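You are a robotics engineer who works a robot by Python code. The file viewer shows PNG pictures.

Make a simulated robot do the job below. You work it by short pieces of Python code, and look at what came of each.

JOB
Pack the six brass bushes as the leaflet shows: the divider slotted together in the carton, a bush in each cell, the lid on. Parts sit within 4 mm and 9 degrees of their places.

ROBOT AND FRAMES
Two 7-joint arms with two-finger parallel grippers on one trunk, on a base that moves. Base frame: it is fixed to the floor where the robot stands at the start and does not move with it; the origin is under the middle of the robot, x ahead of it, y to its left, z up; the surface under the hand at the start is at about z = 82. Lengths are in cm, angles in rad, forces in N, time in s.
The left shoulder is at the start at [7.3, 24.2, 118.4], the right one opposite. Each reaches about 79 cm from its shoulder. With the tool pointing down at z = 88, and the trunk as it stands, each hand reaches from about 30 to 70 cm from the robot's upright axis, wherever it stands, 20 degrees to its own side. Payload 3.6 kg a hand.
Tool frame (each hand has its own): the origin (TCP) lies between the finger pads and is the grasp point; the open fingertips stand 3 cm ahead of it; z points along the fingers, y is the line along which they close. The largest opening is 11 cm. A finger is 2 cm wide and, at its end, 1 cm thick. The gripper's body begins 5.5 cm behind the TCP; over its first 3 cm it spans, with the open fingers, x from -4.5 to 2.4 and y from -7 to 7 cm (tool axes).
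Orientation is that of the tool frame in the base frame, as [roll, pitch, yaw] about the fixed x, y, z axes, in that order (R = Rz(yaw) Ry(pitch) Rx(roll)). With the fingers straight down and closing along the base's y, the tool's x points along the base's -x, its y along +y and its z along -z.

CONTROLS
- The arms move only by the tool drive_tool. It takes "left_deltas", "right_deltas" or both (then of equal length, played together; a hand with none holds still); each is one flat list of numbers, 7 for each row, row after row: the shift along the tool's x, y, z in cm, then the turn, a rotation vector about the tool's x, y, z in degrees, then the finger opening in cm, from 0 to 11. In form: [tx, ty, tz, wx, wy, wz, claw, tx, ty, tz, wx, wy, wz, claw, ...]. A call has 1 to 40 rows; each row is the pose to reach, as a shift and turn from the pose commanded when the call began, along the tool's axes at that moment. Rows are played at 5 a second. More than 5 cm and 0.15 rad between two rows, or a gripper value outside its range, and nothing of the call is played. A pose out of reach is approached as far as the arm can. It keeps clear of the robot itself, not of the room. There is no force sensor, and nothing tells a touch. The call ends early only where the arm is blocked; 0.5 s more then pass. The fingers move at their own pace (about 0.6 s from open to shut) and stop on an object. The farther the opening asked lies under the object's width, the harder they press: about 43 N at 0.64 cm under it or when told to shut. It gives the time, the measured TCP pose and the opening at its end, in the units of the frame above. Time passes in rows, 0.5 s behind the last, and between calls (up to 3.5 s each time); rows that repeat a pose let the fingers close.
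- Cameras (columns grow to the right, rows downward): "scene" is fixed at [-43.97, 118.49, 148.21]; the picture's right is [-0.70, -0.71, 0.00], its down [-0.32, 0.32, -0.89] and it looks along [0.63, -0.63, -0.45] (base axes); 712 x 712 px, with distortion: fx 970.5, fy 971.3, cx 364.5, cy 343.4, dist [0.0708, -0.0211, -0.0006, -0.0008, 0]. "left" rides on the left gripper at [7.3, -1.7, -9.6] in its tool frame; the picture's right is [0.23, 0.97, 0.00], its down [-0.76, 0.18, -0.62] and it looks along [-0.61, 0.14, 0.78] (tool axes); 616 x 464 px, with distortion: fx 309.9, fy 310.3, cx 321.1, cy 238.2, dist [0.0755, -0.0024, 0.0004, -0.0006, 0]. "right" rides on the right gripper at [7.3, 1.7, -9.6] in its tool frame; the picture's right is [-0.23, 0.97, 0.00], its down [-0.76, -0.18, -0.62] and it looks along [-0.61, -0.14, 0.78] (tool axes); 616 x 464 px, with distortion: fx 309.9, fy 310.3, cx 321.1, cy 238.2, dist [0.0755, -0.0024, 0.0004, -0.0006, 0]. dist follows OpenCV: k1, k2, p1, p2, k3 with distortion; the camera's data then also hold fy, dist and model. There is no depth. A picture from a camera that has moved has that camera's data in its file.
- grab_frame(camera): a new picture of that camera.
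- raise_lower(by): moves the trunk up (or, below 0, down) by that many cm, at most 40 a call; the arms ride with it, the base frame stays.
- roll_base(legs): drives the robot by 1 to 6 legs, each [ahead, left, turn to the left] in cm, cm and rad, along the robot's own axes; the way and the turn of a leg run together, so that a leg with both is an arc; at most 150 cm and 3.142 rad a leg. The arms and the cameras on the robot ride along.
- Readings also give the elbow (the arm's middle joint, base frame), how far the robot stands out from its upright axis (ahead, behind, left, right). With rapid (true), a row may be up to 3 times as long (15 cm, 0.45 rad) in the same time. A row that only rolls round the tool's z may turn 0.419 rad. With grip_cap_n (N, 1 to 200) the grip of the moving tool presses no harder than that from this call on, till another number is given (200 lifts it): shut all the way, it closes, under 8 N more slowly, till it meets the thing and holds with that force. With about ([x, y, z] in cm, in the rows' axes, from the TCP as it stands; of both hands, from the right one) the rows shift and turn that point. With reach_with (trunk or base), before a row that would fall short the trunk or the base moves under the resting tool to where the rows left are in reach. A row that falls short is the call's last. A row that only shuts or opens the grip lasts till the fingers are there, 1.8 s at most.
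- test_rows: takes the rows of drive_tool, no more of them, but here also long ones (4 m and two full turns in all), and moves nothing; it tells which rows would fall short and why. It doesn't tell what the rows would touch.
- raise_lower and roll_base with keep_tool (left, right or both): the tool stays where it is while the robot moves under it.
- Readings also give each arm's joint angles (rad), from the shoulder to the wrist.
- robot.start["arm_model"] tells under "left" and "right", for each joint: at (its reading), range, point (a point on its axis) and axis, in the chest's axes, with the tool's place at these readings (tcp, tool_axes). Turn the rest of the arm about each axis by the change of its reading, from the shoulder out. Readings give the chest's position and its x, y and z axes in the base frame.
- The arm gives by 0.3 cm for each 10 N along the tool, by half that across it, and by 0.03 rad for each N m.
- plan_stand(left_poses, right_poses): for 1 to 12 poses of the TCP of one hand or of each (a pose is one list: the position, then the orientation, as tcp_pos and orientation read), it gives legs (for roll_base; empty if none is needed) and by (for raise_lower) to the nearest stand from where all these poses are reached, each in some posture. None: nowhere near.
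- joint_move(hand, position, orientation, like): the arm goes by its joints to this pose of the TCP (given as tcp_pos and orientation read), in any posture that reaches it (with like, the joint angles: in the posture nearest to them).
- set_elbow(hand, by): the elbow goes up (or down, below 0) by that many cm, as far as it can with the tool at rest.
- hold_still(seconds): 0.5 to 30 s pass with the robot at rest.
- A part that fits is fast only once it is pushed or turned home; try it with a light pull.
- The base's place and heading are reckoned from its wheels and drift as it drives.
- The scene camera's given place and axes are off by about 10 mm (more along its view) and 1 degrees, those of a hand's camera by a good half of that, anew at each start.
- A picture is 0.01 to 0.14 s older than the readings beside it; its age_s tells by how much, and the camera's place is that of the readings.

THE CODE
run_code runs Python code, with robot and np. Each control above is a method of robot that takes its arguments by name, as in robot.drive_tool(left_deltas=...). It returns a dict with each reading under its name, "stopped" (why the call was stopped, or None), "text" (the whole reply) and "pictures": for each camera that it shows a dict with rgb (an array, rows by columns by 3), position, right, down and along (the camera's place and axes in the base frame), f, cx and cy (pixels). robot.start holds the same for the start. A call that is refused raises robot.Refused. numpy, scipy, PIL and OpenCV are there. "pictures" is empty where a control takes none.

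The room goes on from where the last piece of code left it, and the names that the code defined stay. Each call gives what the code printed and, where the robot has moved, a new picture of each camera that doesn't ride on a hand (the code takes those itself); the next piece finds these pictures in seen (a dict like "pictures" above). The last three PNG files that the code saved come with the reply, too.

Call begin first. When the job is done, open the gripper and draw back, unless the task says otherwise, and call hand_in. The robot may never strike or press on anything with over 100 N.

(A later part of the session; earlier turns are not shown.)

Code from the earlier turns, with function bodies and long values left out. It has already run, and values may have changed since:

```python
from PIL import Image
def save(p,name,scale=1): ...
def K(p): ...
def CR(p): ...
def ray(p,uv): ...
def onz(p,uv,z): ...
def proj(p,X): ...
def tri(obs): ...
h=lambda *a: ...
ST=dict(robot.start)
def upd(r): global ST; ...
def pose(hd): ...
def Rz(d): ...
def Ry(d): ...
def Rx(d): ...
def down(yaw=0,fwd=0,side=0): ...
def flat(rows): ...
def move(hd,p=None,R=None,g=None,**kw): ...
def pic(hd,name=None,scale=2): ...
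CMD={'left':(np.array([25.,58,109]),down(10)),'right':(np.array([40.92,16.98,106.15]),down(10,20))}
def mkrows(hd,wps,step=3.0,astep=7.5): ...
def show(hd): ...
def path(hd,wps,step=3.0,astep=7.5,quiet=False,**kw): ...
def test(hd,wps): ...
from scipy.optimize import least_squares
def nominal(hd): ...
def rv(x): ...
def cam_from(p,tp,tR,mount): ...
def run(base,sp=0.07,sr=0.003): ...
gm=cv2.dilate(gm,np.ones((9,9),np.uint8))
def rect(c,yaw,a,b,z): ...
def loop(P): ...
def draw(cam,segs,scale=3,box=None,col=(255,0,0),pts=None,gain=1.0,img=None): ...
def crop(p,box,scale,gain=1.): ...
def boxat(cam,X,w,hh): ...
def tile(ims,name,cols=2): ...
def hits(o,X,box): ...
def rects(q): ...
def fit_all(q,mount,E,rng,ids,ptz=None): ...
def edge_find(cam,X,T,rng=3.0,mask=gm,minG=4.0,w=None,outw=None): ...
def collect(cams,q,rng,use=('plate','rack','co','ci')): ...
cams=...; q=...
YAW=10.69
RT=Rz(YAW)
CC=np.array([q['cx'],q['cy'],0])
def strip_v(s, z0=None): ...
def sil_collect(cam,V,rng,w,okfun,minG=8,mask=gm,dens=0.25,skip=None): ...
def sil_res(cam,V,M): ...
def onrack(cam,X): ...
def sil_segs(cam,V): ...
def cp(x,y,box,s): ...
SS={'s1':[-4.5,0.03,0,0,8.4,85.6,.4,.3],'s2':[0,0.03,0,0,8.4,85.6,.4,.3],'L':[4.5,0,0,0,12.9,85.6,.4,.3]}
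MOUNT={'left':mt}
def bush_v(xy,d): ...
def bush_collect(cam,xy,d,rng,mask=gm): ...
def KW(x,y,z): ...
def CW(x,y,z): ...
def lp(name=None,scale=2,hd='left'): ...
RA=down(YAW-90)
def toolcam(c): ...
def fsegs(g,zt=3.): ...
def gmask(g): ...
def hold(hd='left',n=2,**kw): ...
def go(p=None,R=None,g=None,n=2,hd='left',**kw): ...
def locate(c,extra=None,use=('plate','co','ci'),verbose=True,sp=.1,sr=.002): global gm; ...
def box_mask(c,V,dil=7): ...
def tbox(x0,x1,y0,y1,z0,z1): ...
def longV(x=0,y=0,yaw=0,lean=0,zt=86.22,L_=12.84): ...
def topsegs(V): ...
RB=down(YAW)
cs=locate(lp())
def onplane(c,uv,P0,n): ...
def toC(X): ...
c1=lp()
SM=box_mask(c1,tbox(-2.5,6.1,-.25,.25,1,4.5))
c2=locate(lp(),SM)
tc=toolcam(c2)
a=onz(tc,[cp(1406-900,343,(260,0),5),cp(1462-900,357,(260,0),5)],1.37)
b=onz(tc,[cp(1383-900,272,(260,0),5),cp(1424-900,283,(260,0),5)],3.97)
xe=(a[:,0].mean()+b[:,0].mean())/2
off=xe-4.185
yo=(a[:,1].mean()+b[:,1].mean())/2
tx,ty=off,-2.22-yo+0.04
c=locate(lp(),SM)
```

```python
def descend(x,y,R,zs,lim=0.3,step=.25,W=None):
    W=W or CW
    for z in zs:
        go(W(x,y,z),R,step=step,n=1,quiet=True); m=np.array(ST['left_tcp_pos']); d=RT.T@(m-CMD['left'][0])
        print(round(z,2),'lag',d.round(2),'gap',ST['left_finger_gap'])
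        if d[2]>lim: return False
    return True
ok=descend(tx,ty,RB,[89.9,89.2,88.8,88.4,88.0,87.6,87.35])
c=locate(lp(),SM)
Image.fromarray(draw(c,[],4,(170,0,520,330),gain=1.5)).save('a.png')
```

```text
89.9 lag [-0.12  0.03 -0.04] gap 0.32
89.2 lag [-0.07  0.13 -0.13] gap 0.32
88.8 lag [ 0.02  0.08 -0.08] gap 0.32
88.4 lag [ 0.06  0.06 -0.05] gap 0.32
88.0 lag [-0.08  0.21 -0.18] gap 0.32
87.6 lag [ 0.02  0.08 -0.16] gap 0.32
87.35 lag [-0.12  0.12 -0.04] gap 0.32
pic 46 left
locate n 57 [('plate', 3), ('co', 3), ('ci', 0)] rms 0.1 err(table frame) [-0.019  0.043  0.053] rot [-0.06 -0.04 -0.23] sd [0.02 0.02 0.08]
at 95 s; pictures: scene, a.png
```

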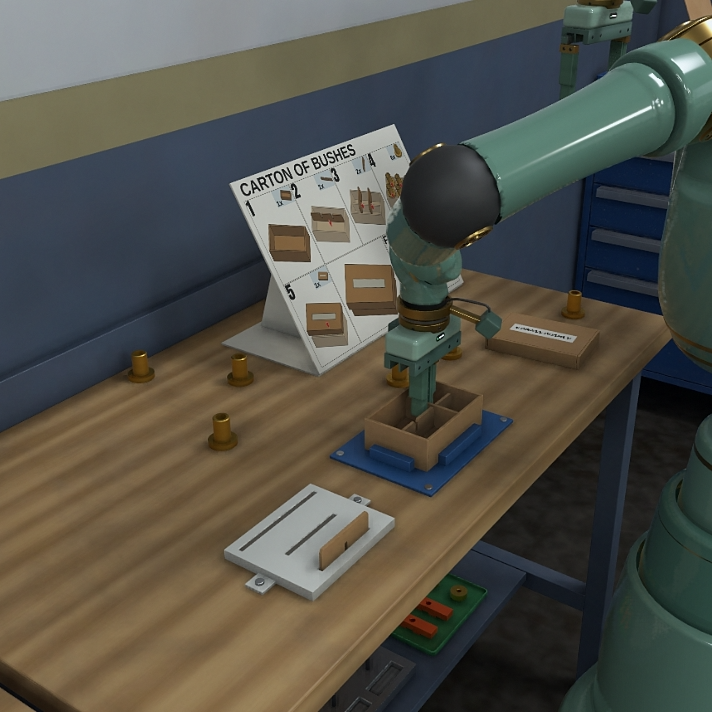

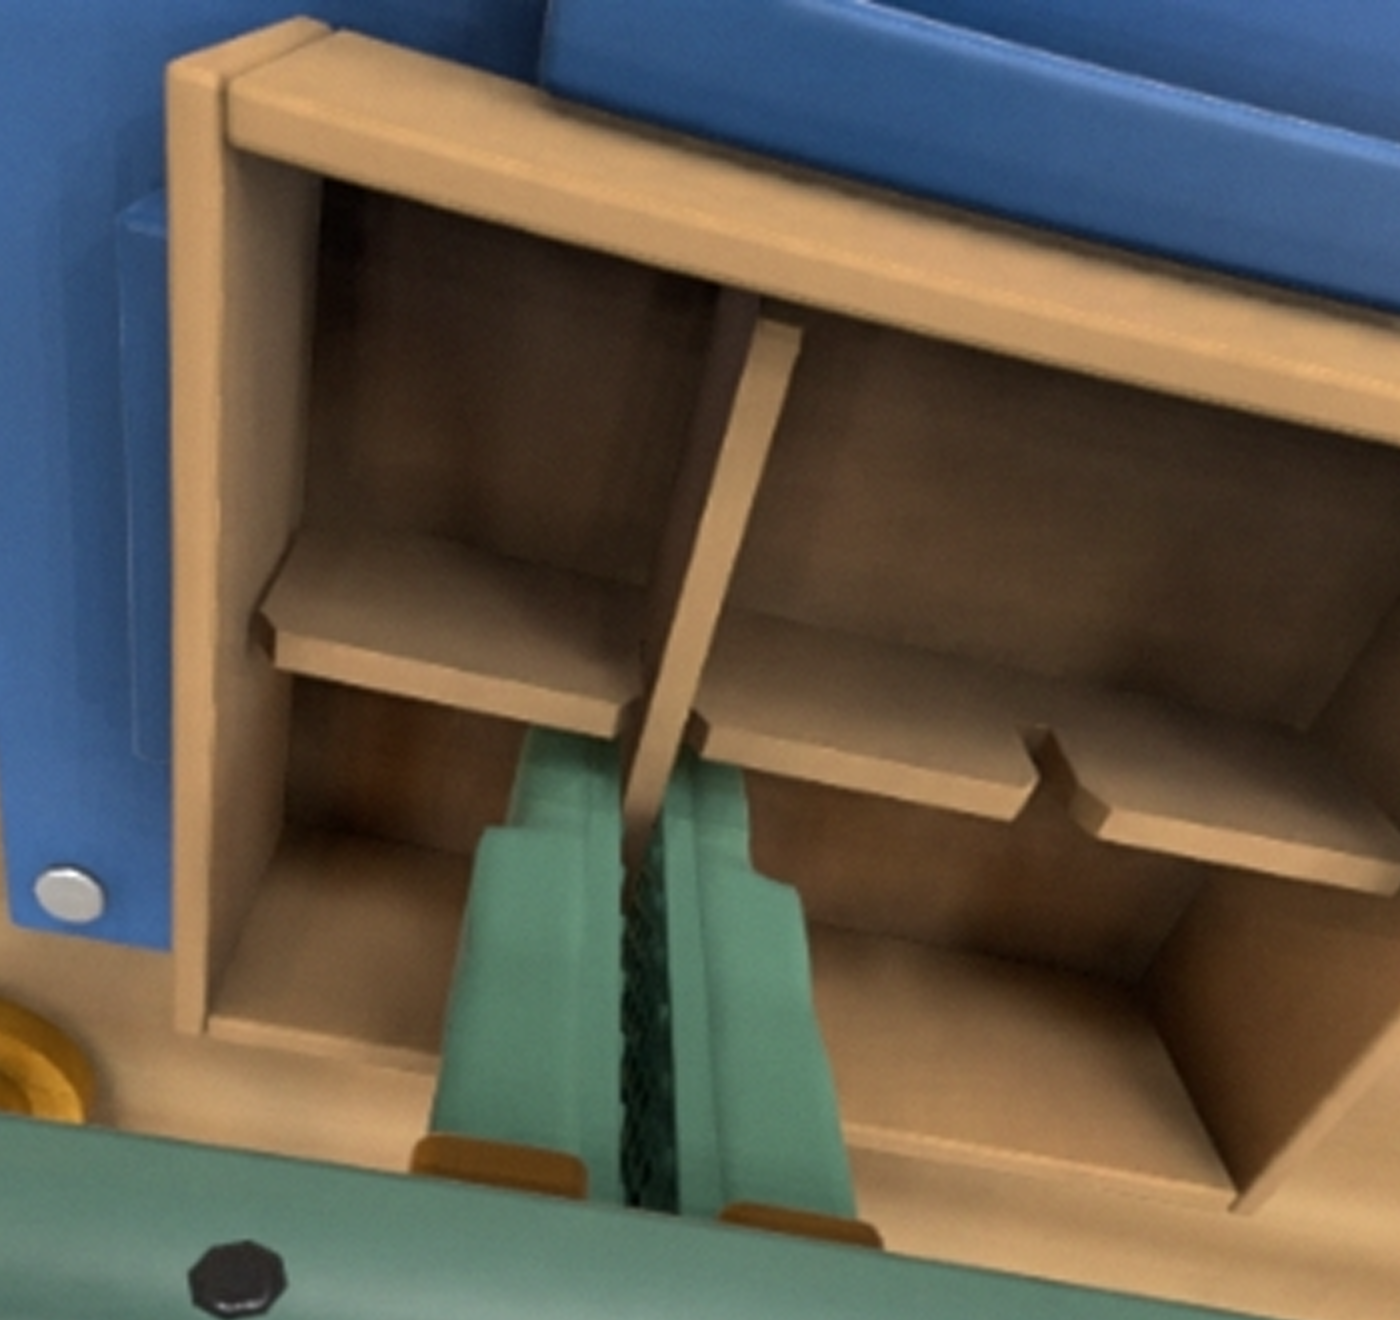

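```python
descend(tx,ty-0.04,RB,[87.15,86.95],lim=.5)
go(CW(tx,ty-0.04,87.24),RB,n=1)
path('left',[(None,None,0.7),(None,None,1.1),(None,None,1.6),(None,None,1.6)])
go(CW(tx,ty,90.5),RB,step=1,n=0)
go(CW(-2,1.5,94),RB,g=8)
cs=locate(lp())
def shortV(y,x=0): return longV(x,y,90,L_=8.37)
Image.fromarray(draw(cs,topsegs(longV())+topsegs(shortV(-2.225)),5,(150,20,490,280),gain=1.4)).save('a.png')
```

```text
87.15 lag [-0.06 -0.03  0.01] gap 0.32
86.95 lag [-0.05 -0.03  0.2 ] gap 0.32
left t 97.2 p [29.7  37.06 87.15] rpy [-0.09  0.17 10.46] gap 0.32 | err [-0.05 -0.04 -0.09] [-0.12  0.15 -0.23] q [ 0.93  1.35 -1.57  2.07  1.39 -1.24  1.39]
left t 98.6 p [29.65 37.05 87.06] rpy [-0.09  0.17 10.46] gap 1.6 | err [-0.1  -0.05 -0.18] [-0.12  0.15 -0.23] q [ 0.93  1.35 -1.57  2.07  1.39 -1.24  1.39]
left t 99.8 p [29.62 37.2  90.61] rpy [-0.09  0.17 10.46] gap 1.6 | err [-0.12  0.06  0.11] [-0.12  0.15 -0.23] q [ 0.98  1.41 -1.54  2.15  1.48 -1.32  1.4 ]
left t 101.1 p [25.32 40.08 93.94] rpy [-0.09  0.17 10.46] gap 8.03 | err [-0.01 -0.01 -0.06] [-0.12  0.15 -0.23] q [ 0.96  1.64 -1.52  2.29  1.5  -1.27  1.3 ]
pic 47 left
locate n 89 [('plate', 1), ('plate', 3), ('co', 1), ('co', 3), ('ci', 0)] rms 0.13 err(table frame) [-0.009  0.171  0.014] rot [-0.44  0.06 -0.21] sd [0.01 0.01 0.01]
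at 101 s; pictures: scene, a.png
```

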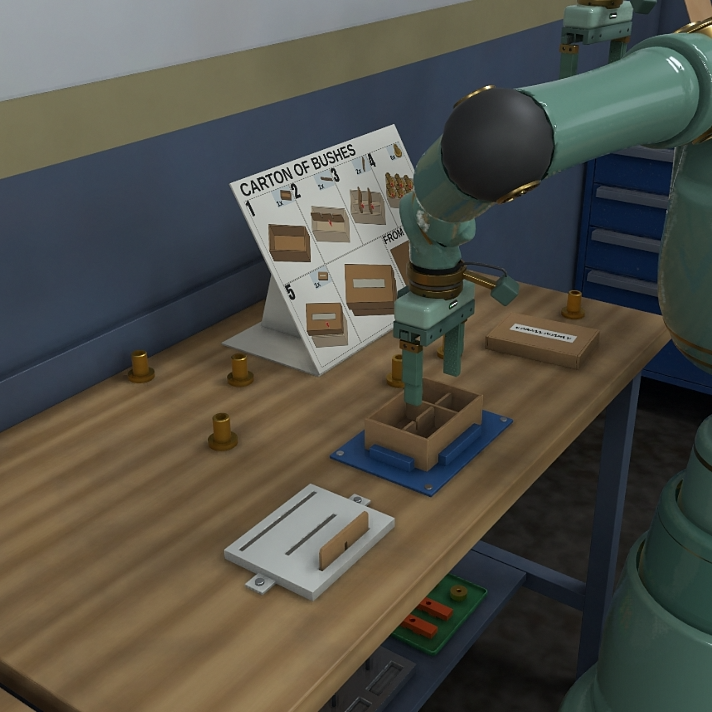

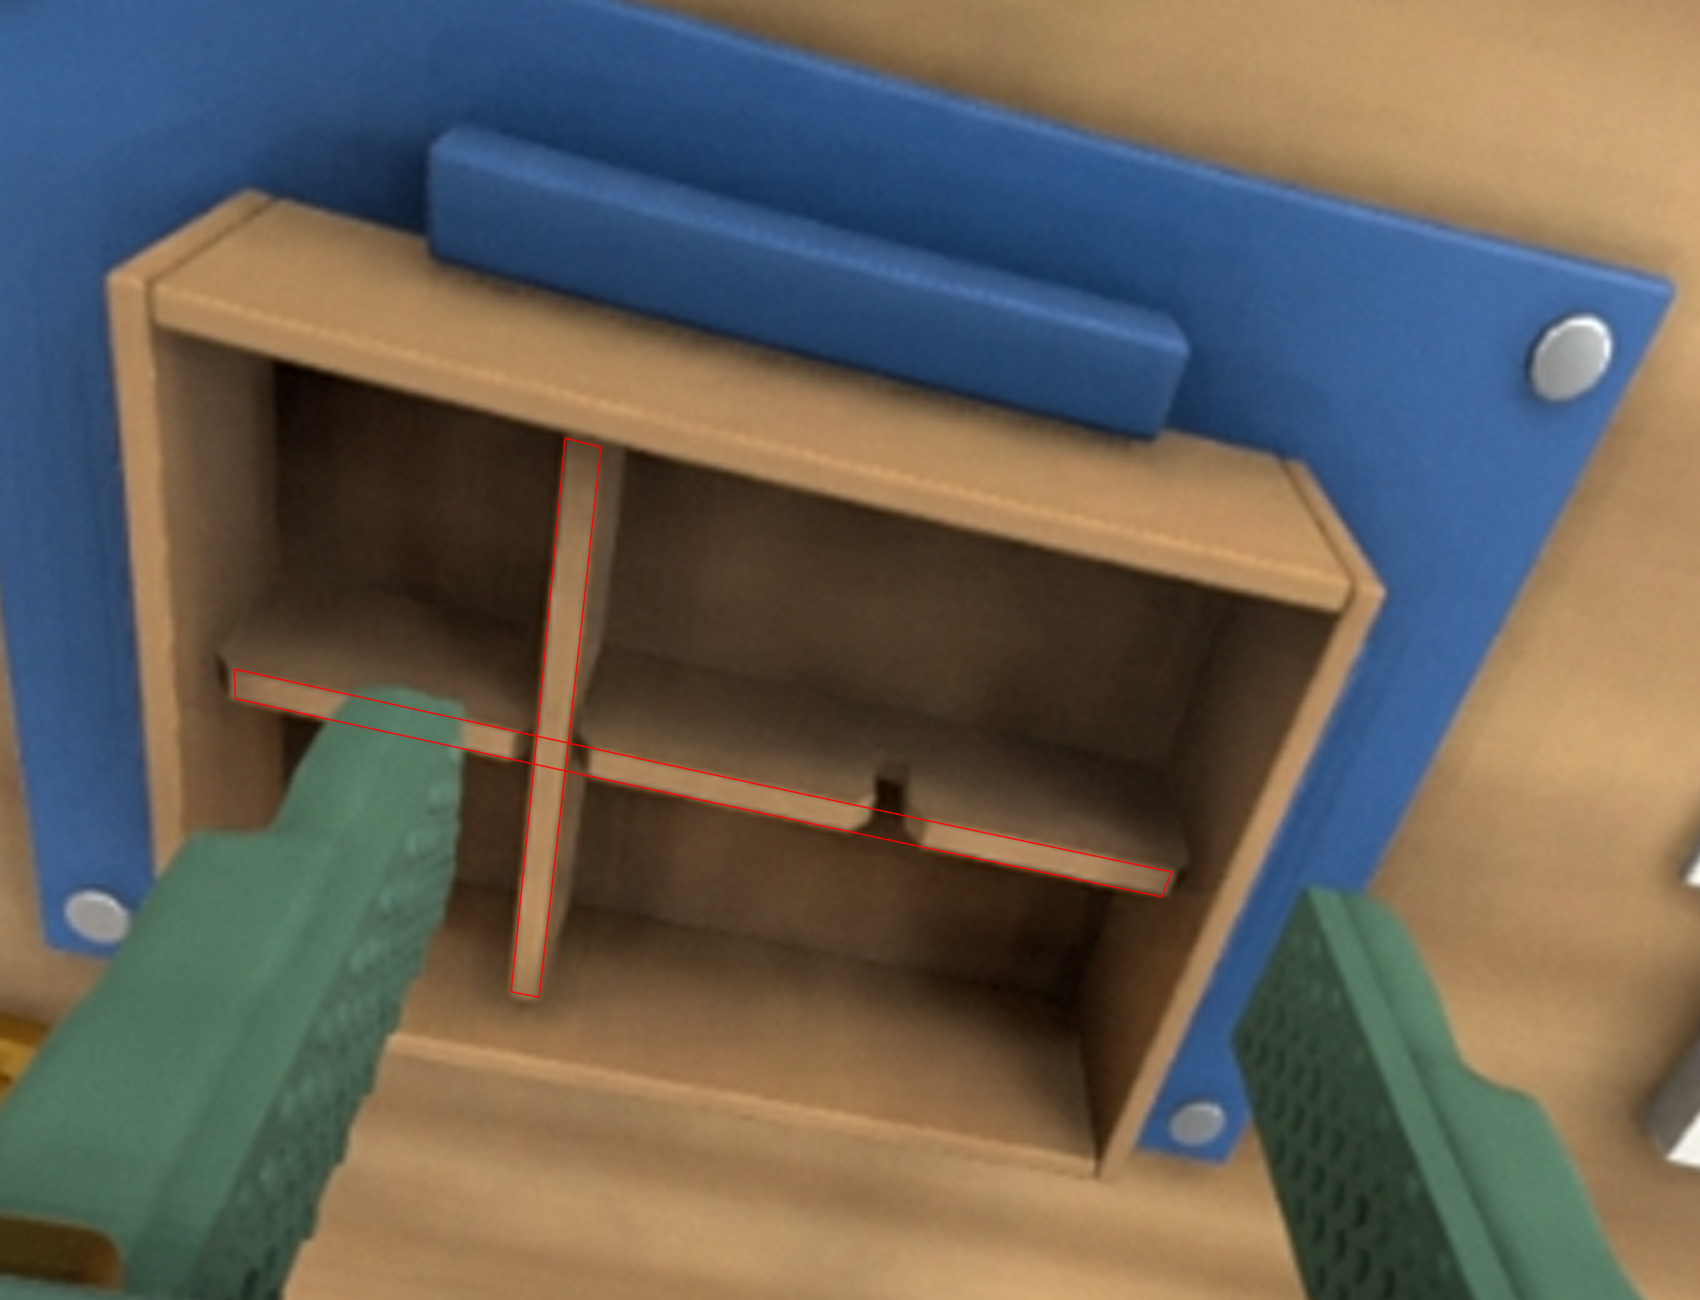

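```python
Q0=dict(q)
def locate(c,extra=None,use=('plate','co','ci'),verbose=True,sp=.06,sr=.0015):
    # returns camera/hand pose expressed so that the carton sits at its nominal place
    global gm
    old=gm; gm=gmask(c['gap']) if c['cam']=='left' else None
    if extra is not None: gm=gm|extra
    tp,tR=c['cmd']; e=np.zeros(9); RR=rects(q)
    mk=lambda e:cam_from(c,tp+e[:3],rv(e[3:6])@tR,MOUNT[c['cam']])
    try:
        for rng in(5,3):
            M=collect({0:mk(e)},q,rng,use)[0]
            X=np.vstack([RR[nm][0][j]+ts[:,None]*(RR[nm][0][(j+1)%4]-RR[nm][0][j]) for nm,j,ts,uv,n in M]); U=np.vstack([a[3] for a in M]); N=np.vstack([a[4] for a in M])
            isc=np.concatenate([[a[0]!='plate']*len(a[2]) for a in M])[:,None]
            mv=lambda e:np.where(isc,(X-CC)@rv([0,0,e[8]]).T+CC+[e[6],e[7],0],X)
            so=least_squares(lambda e:np.r_[((proj(mk(e),mv(e))-U)*N).sum(1)/.3,e[:3]/sp,e[3:6]/sr,e[6:8]/.1,e[8]/.005],e); e=so.x
    finally: gm=old
    Ri=rv([0,0,-e[8]]); atp=Ri@(tp+e[:3]-CC-[e[6],e[7],0])+CC; atR=Ri@rv(e[3:6])@tR
    o=cam_from(c,atp,atR,MOUNT[c['cam']]); o['atp']=atp;o['atR']=atR;o['e']=e; o['rel']=RT.T@(atp-tp); o['relyaw']=np.degrees(e[5]-e[8])
    if verbose: print('locate n',len(X),'rms',round(np.sqrt(np.mean(so.fun[:len(X)]**2))*.3,2),'hand err',(RT.T@e[:3]).round(2),np.degrees(RT.T@e[3:6]).round(2),'carton',(RT[:2,:2].T@e[6:8]).round(2),np.degrees(e[8]).round(2),'REL',o['rel'].round(2),o['relyaw'].round(2))
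    return o
for i in(39,40,43,46,47): _=locate(cams[i],SM if i in(43,46) else None)
cs=_
print(toC(onz(cs,[cp(*a,(150,20),5) for a in[(852,832),(922,847)]],86.22)))
path('left',[(CW(-3,6,96),RB,2.0),(KW(-4.49,-1.8,92),RA,2.0)],step=2.5)
go(KW(-4.49,-1.8,86.7),RA,2.0,step=1.0)
c=lp()
Image.fromarray(draw(c,sum([sil_segs(c,strip_v(SS[k])) for k in('s1',)],[])+loop(rects(q)['rack'][0]),4,(170,0,520,330))).save('a.png')
```

```text
locate n 76 rms 0.08 hand err [-0.01 -0.01 -0.04] [ 0.02 -0.   -0.11] carton [-0.01  0.04] 0.09 REL [ 0.   -0.05 -0.04] -0.2
locate n 78 rms 0.07 hand err [-0.   -0.    0.01] [ 0.03  0.01 -0.  ] carton [0.01 0.01] 0.07 REL [-0.01 -0.01  0.01] -0.07
locate n 62 rms 0.1 hand err [-0.   -0.07 -0.08] [-0.05 -0.05 -0.13] carton [ 0.   -0.02] 0.1 REL [-0.   -0.06 -0.08] -0.23
locate n 56 rms 0.11 hand err [-0.    0.01 -0.  ] [ 0.01 -0.06 -0.19] carton [ 0.01 -0.02] 0.03 REL [-0.01  0.03 -0.  ] -0.22
locate n 86 rms 0.08 hand err [-0.01  0.03  0.03] [ 0.03 -0.01 -0.1 ] carton [ 0.01 -0.06] 0.09 REL [-0.02  0.09  0.03] -0.19
[[ 0.213  1.786 86.22 ]
 [ 0.221  2.751 86.22 ]]
left t 104.6 p [17.79 60.8  92.02] rpy [ -0.09  -0.06 -79.39] gap 2.04 | err [-0.1   0.06  0.02] [-0.07  0.08 -0.08] q [ 1.02  1.89 -1.77  1.77  1.86 -0.88 -1.32]
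left t 106.2 p [17.73 60.83 86.75] rpy [ -0.09  -0.06 -79.27] gap 2.04 | err [-0.16  0.09  0.05] [-0.07  0.08  0.04] q [ 0.98  1.75 -1.87  1.66  1.83 -0.71 -1.36]
pic 48 left
at 106 s; pictures: scene, a.png
```

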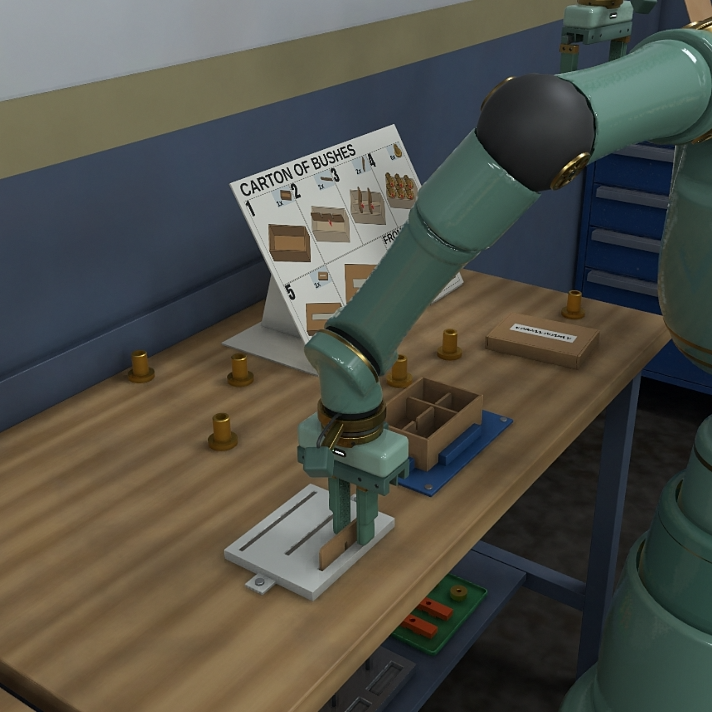

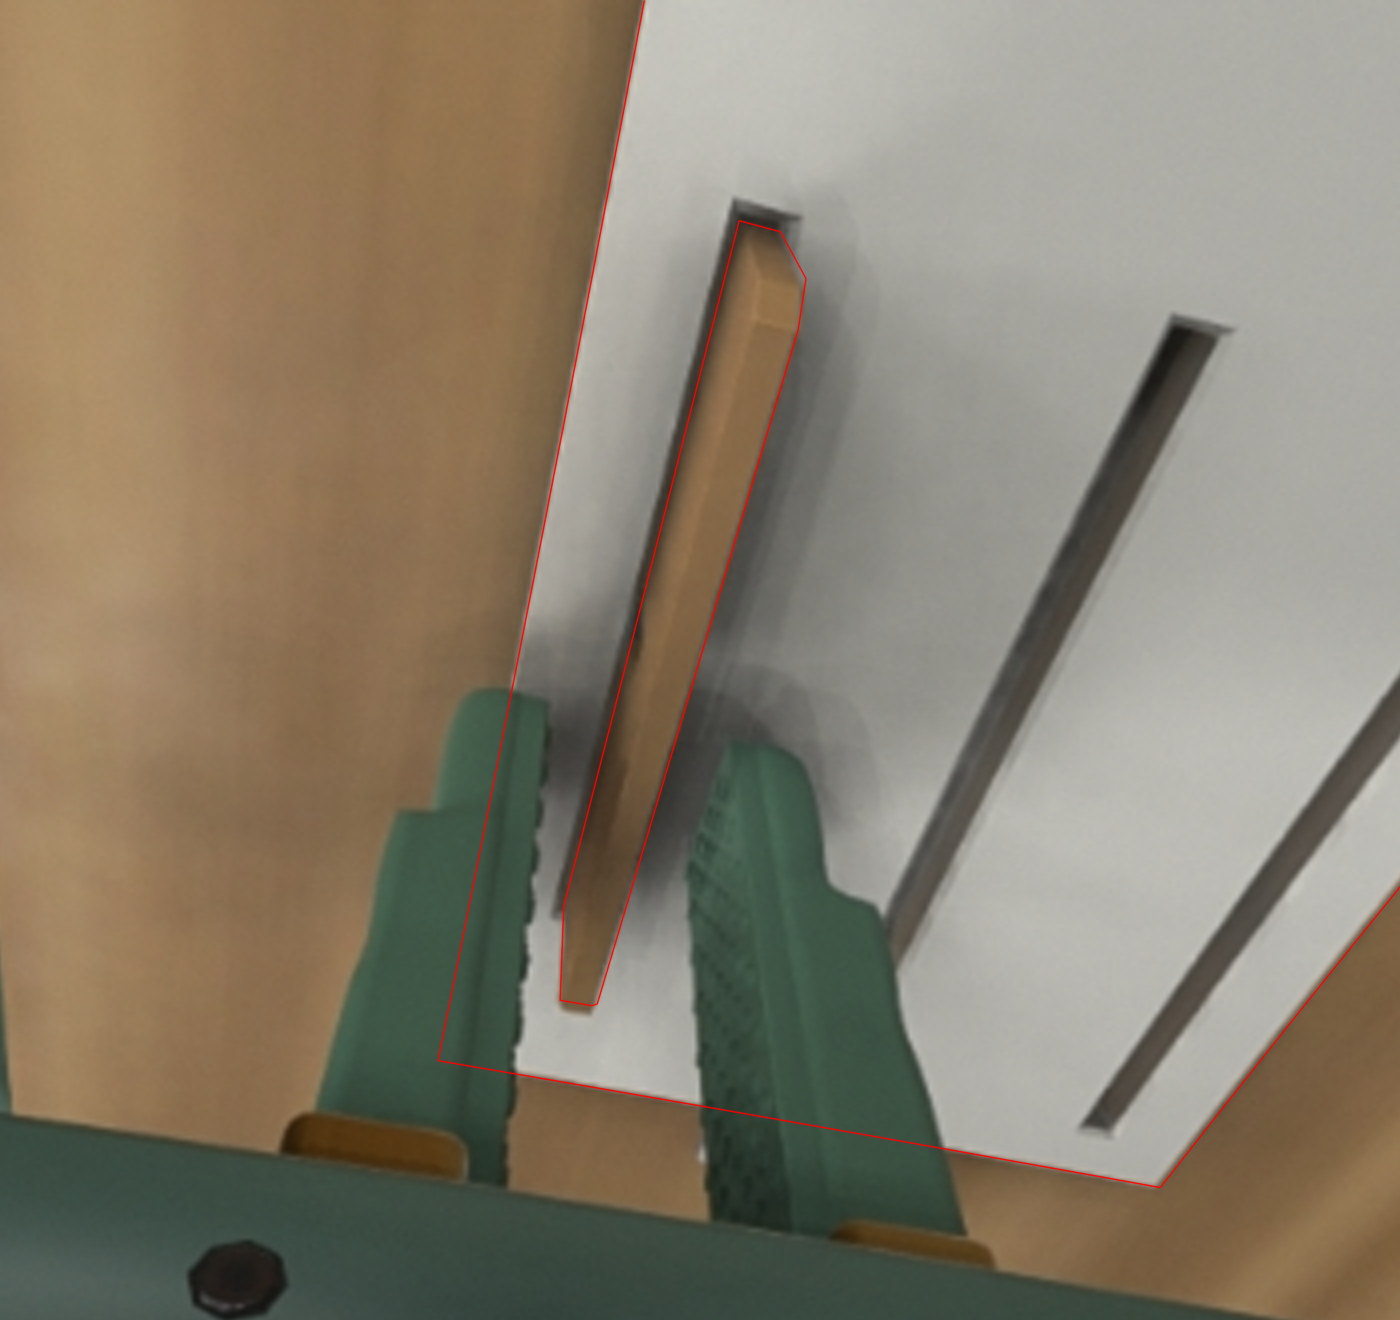

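```python
go(None,None,0.8,n=1,grip_cap_n=40)
go(None,None,0.0,n=4)
go(KW(-4.49,-1.8,89),RA,step=0.6,n=0)
RB2=down(YAW+0.2)
path('left',[(KW(-4.49,-1.8,95),RA),(CW(1.79,2.18,95),RB2)],step=2.5)
go(CW(1.79,2.18,91.8),RB2,step=1,n=3)
c3=locate(lp(),SM)
tile([crop(c,(260,0,440,220),5,1.2) for c in(c2,c3)],'a.png')
```

```text
left t 107.0 p [17.74 60.75 86.7 ] rpy [ -0.09  -0.06 -79.27] gap 0.89 | err [-0.15  0.01  0.  ] [-0.07  0.08  0.04] q [ 0.98  1.75 -1.87  1.66  1.83 -0.71 -1.36]
left t 108.4 p [17.86 60.9  86.79] rpy [ -0.21  -0.06 -79.27] gap 0.33 | err [-0.03  0.16  0.09] [-0.09  0.19  0.04] q [ 0.98  1.75 -1.87  1.66  1.83 -0.71 -1.36]
left t 109.5 p [17.88 60.92 89.08] rpy [ -0.21  -0.06 -79.27] gap 0.33 | err [-0.01  0.18  0.08] [-0.09  0.19  0.04] q [ 0.99  1.81 -1.82  1.71  1.84 -0.78 -1.34]
left t 113.1 p [28.86 41.5  95.04] rpy [ 0.09  0.29 10.81] gap 0.33 | err [-0.07  0.04  0.04] [ 0.04  0.3  -0.08] q [ 0.94  1.58 -1.4   2.18  1.63 -1.35  1.24]
left t 114.6 p [28.89 41.59 91.72] rpy [ 0.09  0.17 10.75] gap 0.33 | err [-0.04  0.13 -0.08] [ 0.06  0.19 -0.14] q [ 0.89  1.52 -1.44  2.12  1.54 -1.26  1.23]
pic 49 left
locate n 93 rms 0.08 hand err [-0.    0.01 -0.03] [ 0.02  0.09 -0.13] carton [ 0.01 -0.05] 0.07 REL [-0.01  0.06 -0.03] -0.2
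at 115 s; pictures: scene, a.png
```

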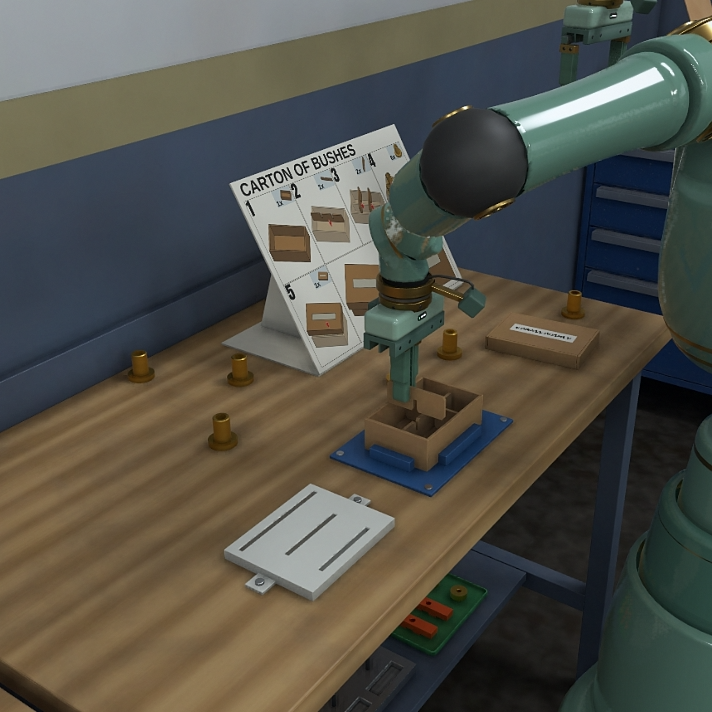

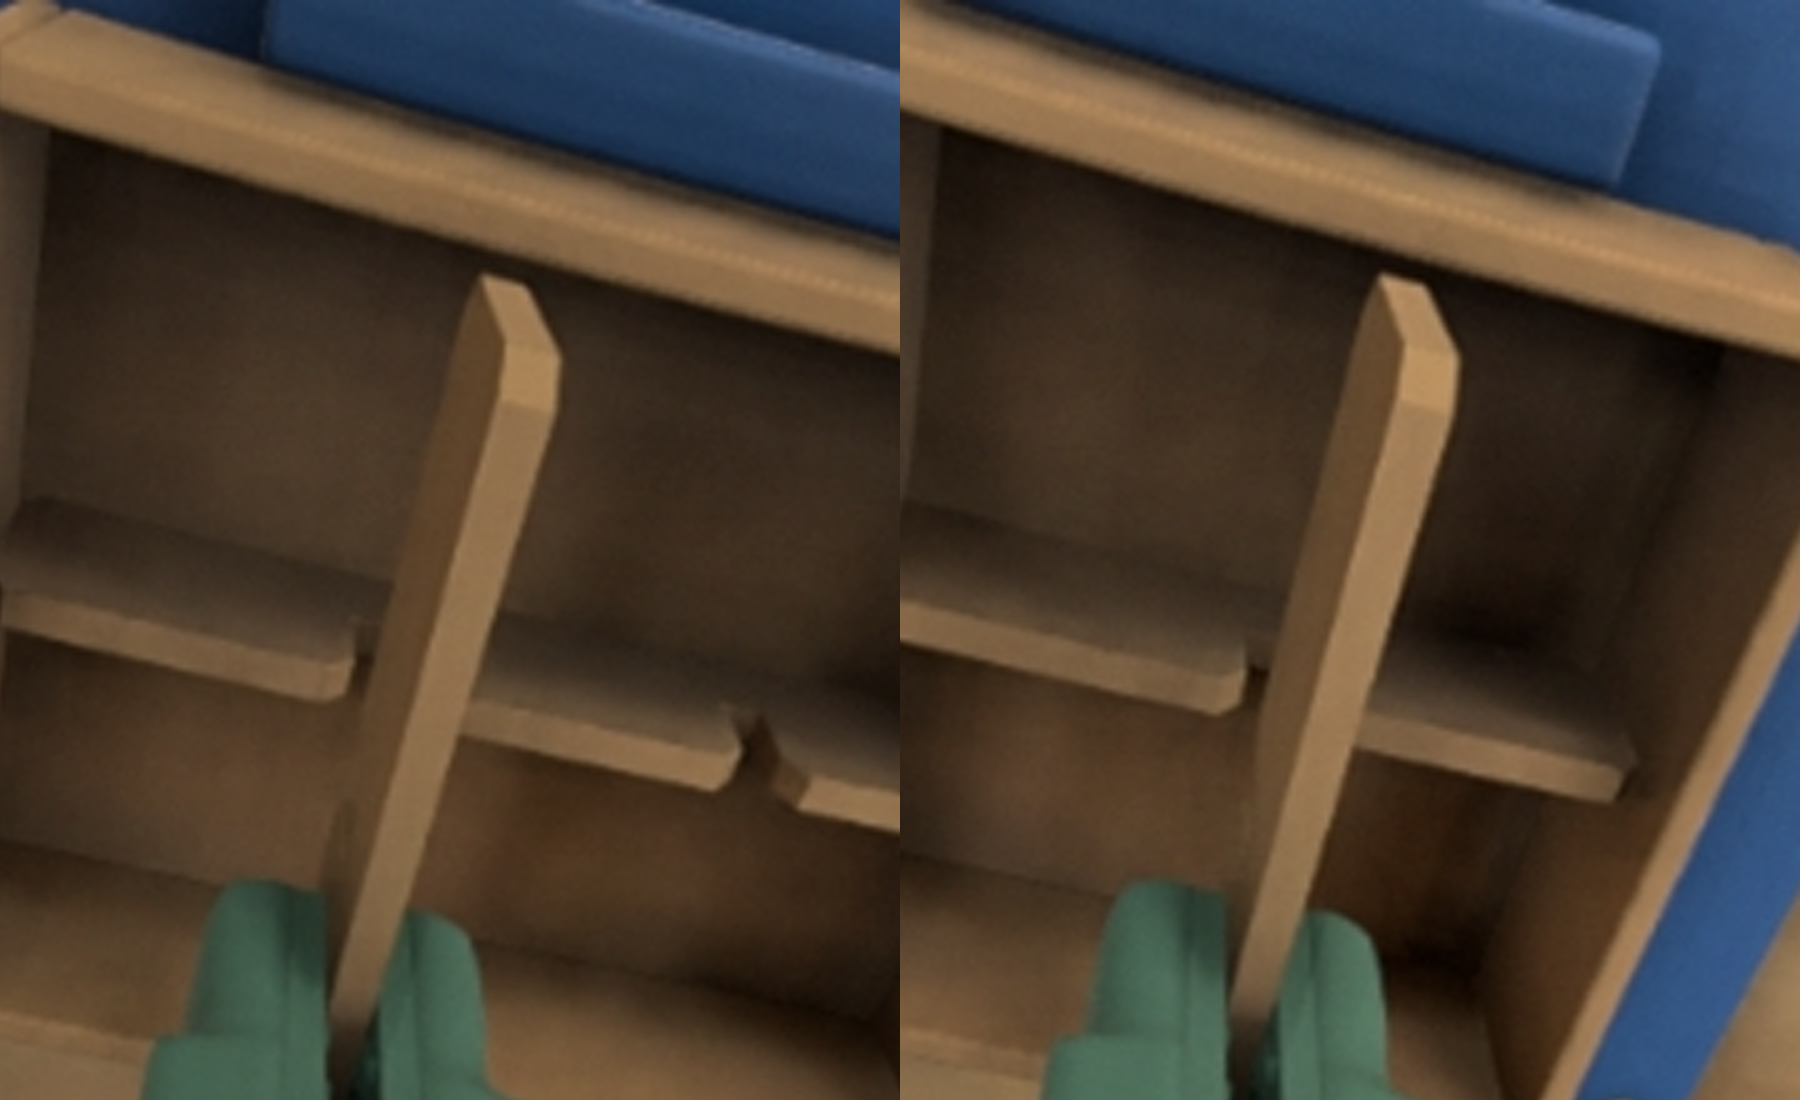

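```python
tx,ty=1.81,2.16
ok=descend(tx,ty,RB2,[91.3,90.7,89.9,89.2,88.8,88.4,88.0,87.6,87.3])
c=locate(lp(),SM)
Image.fromarray(draw(c,[],4,(170,0,520,330),gain=1.5)).save('a.png')
```

```text
91.3 lag [ 0.05 -0.01 -0.01] gap 0.33
90.7 lag [-0.22  0.05 -0.06] gap 0.33
89.9 lag [-0.09  0.13 -0.08] gap 0.33
89.2 lag [ 0.04  0.13 -0.07] gap 0.33
88.8 lag [ 0.02 -0.02 -0.05] gap 0.33
88.4 lag [-0.02  0.05 -0.18] gap 0.33
88.0 lag [-0.04  0.09 -0.08] gap 0.33
87.6 lag [-0.05 -0.04  0.  ] gap 0.33
87.3 lag [-0.11  0.03  0.05] gap 0.33
pic 50 left
locate n 89 rms 0.08 hand err [-0.01 -0.03 -0.01] [ 0.01  0.11 -0.14] carton [ 0.04 -0.05] 0.08 REL [-0.04  0.01 -0.01] -0.22
at 122 s; pictures: scene, a.png
```

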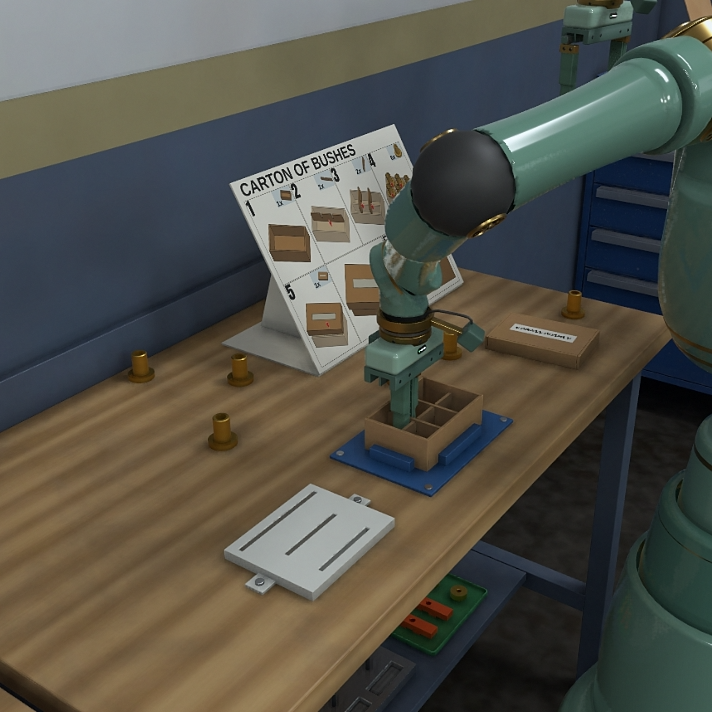

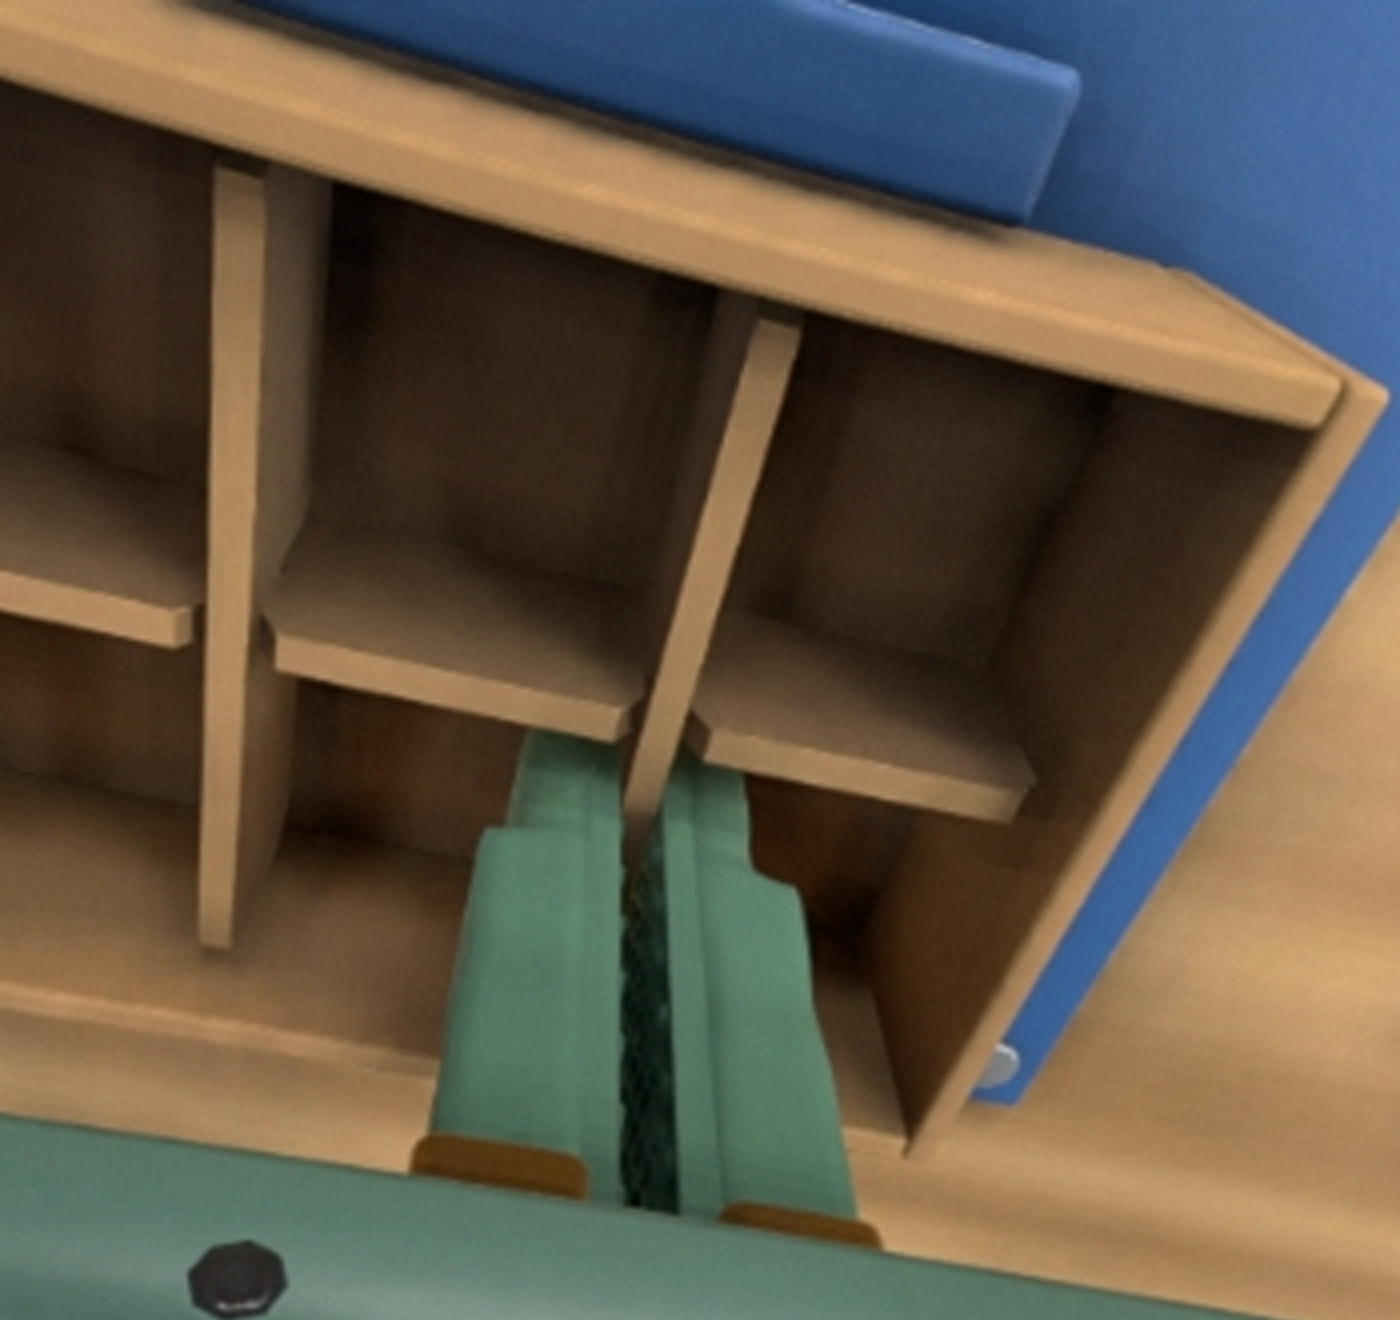

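```python
descend(tx,ty,RB2,[87.1,86.95],lim=.5)
go(CW(tx,ty,87.24),RB2,n=1)
path('left',[(None,None,0.7),(None,None,1.1),(None,None,1.6),(None,None,1.6)])
go(CW(tx,ty,90.5),RB2,step=1,n=0)
go(CW(-1.5,1.5,95),RB,g=11)
cs=locate(lp())
DIV=topsegs(longV())+topsegs(shortV(-2.225))+topsegs(shortV(2.225))
go(CW(1,3,95),RA,g=11)
cs2=locate(lp())
tile([draw(cs,DIV,3.5,(150,0,450,260),gain=1.4),draw(cs2,DIV,3.5,(150,20,450,280),gain=1.4)],'a.png')
```

```text
87.1 lag [-0.1   0.03  0.22] gap 0.33
86.95 lag [-0.09  0.01  0.36] gap 0.33
left t 123.8 p [28.88 41.44 87.32] rpy [ 0.09  0.17 10.75] gap 0.33 | err [-0.07 -0.    0.08] [ 0.06  0.19 -0.14] q [ 0.82  1.44 -1.48  2.02  1.42 -1.16  1.22]
left t 125.0 p [28.83 41.48 87.3 ] rpy [ 0.09  0.17 10.75] gap 1.6 | err [-0.12  0.04  0.06] [ 0.06  0.19 -0.14] q [ 0.82  1.44 -1.48  2.02  1.42 -1.16  1.22]
left t 126.3 p [28.83 41.4  90.46] rpy [ 0.09  0.06 10.75] gap 1.6 | err [-0.12 -0.04 -0.04] [ 0.08  0.07 -0.14] q [ 0.86  1.5  -1.44  2.1   1.5  -1.23  1.23]
left t 127.3 p [25.63 40.21 94.96] rpy [ 0.03 -0.06 10.63] gap 11.0 | err [-0.19  0.03 -0.04] [ 0.04 -0.05 -0.06] q [ 0.87  1.64 -1.4   2.3   1.54 -1.3   1.31]
pic 51 left
locate n 90 rms 0.08 hand err [-0.01 -0.08  0.01] [-0.03 -0.01  0.01] carton [ 0.04 -0.05] 0.03 REL [-0.05 -0.03  0.01] -0.01
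left t 130.2 p [27.98 42.09 94.99] rpy [ -0.09  -0.06 -79.33] gap 11.0 | err [-0.02 -0.03 -0.01] [-0.07  0.08 -0.02] q [ 0.83  1.61 -1.32  2.19  1.62 -1.31 -0.36]
pic 52 left
locate n 99 rms 0.09 hand err [-0.03 -0.01 -0.  ] [-0.04 -0.    0.07] carton [0.01 0.04] -0.03 REL [-0.04 -0.05 -0.  ] 0.11
at 130 s; pictures: scene
```

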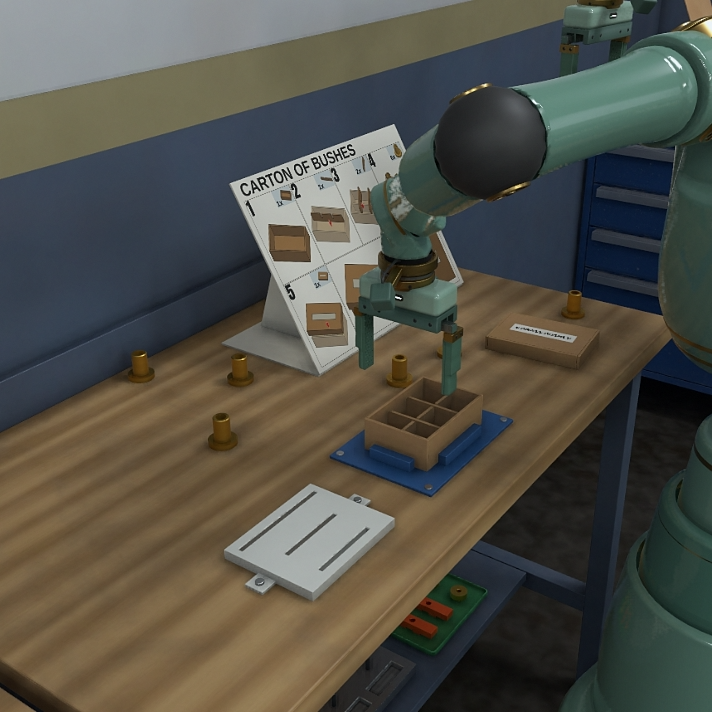

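```python
Image.fromarray(draw(cs,DIV,4,(150,0,450,260),gain=1.4)).save('d1.png')
Image.fromarray(draw(cs2,DIV,4,(150,20,450,280),gain=1.4)).save('d2.png')
```

```text
at 130 s; pictures: d1.png, d2.png
```

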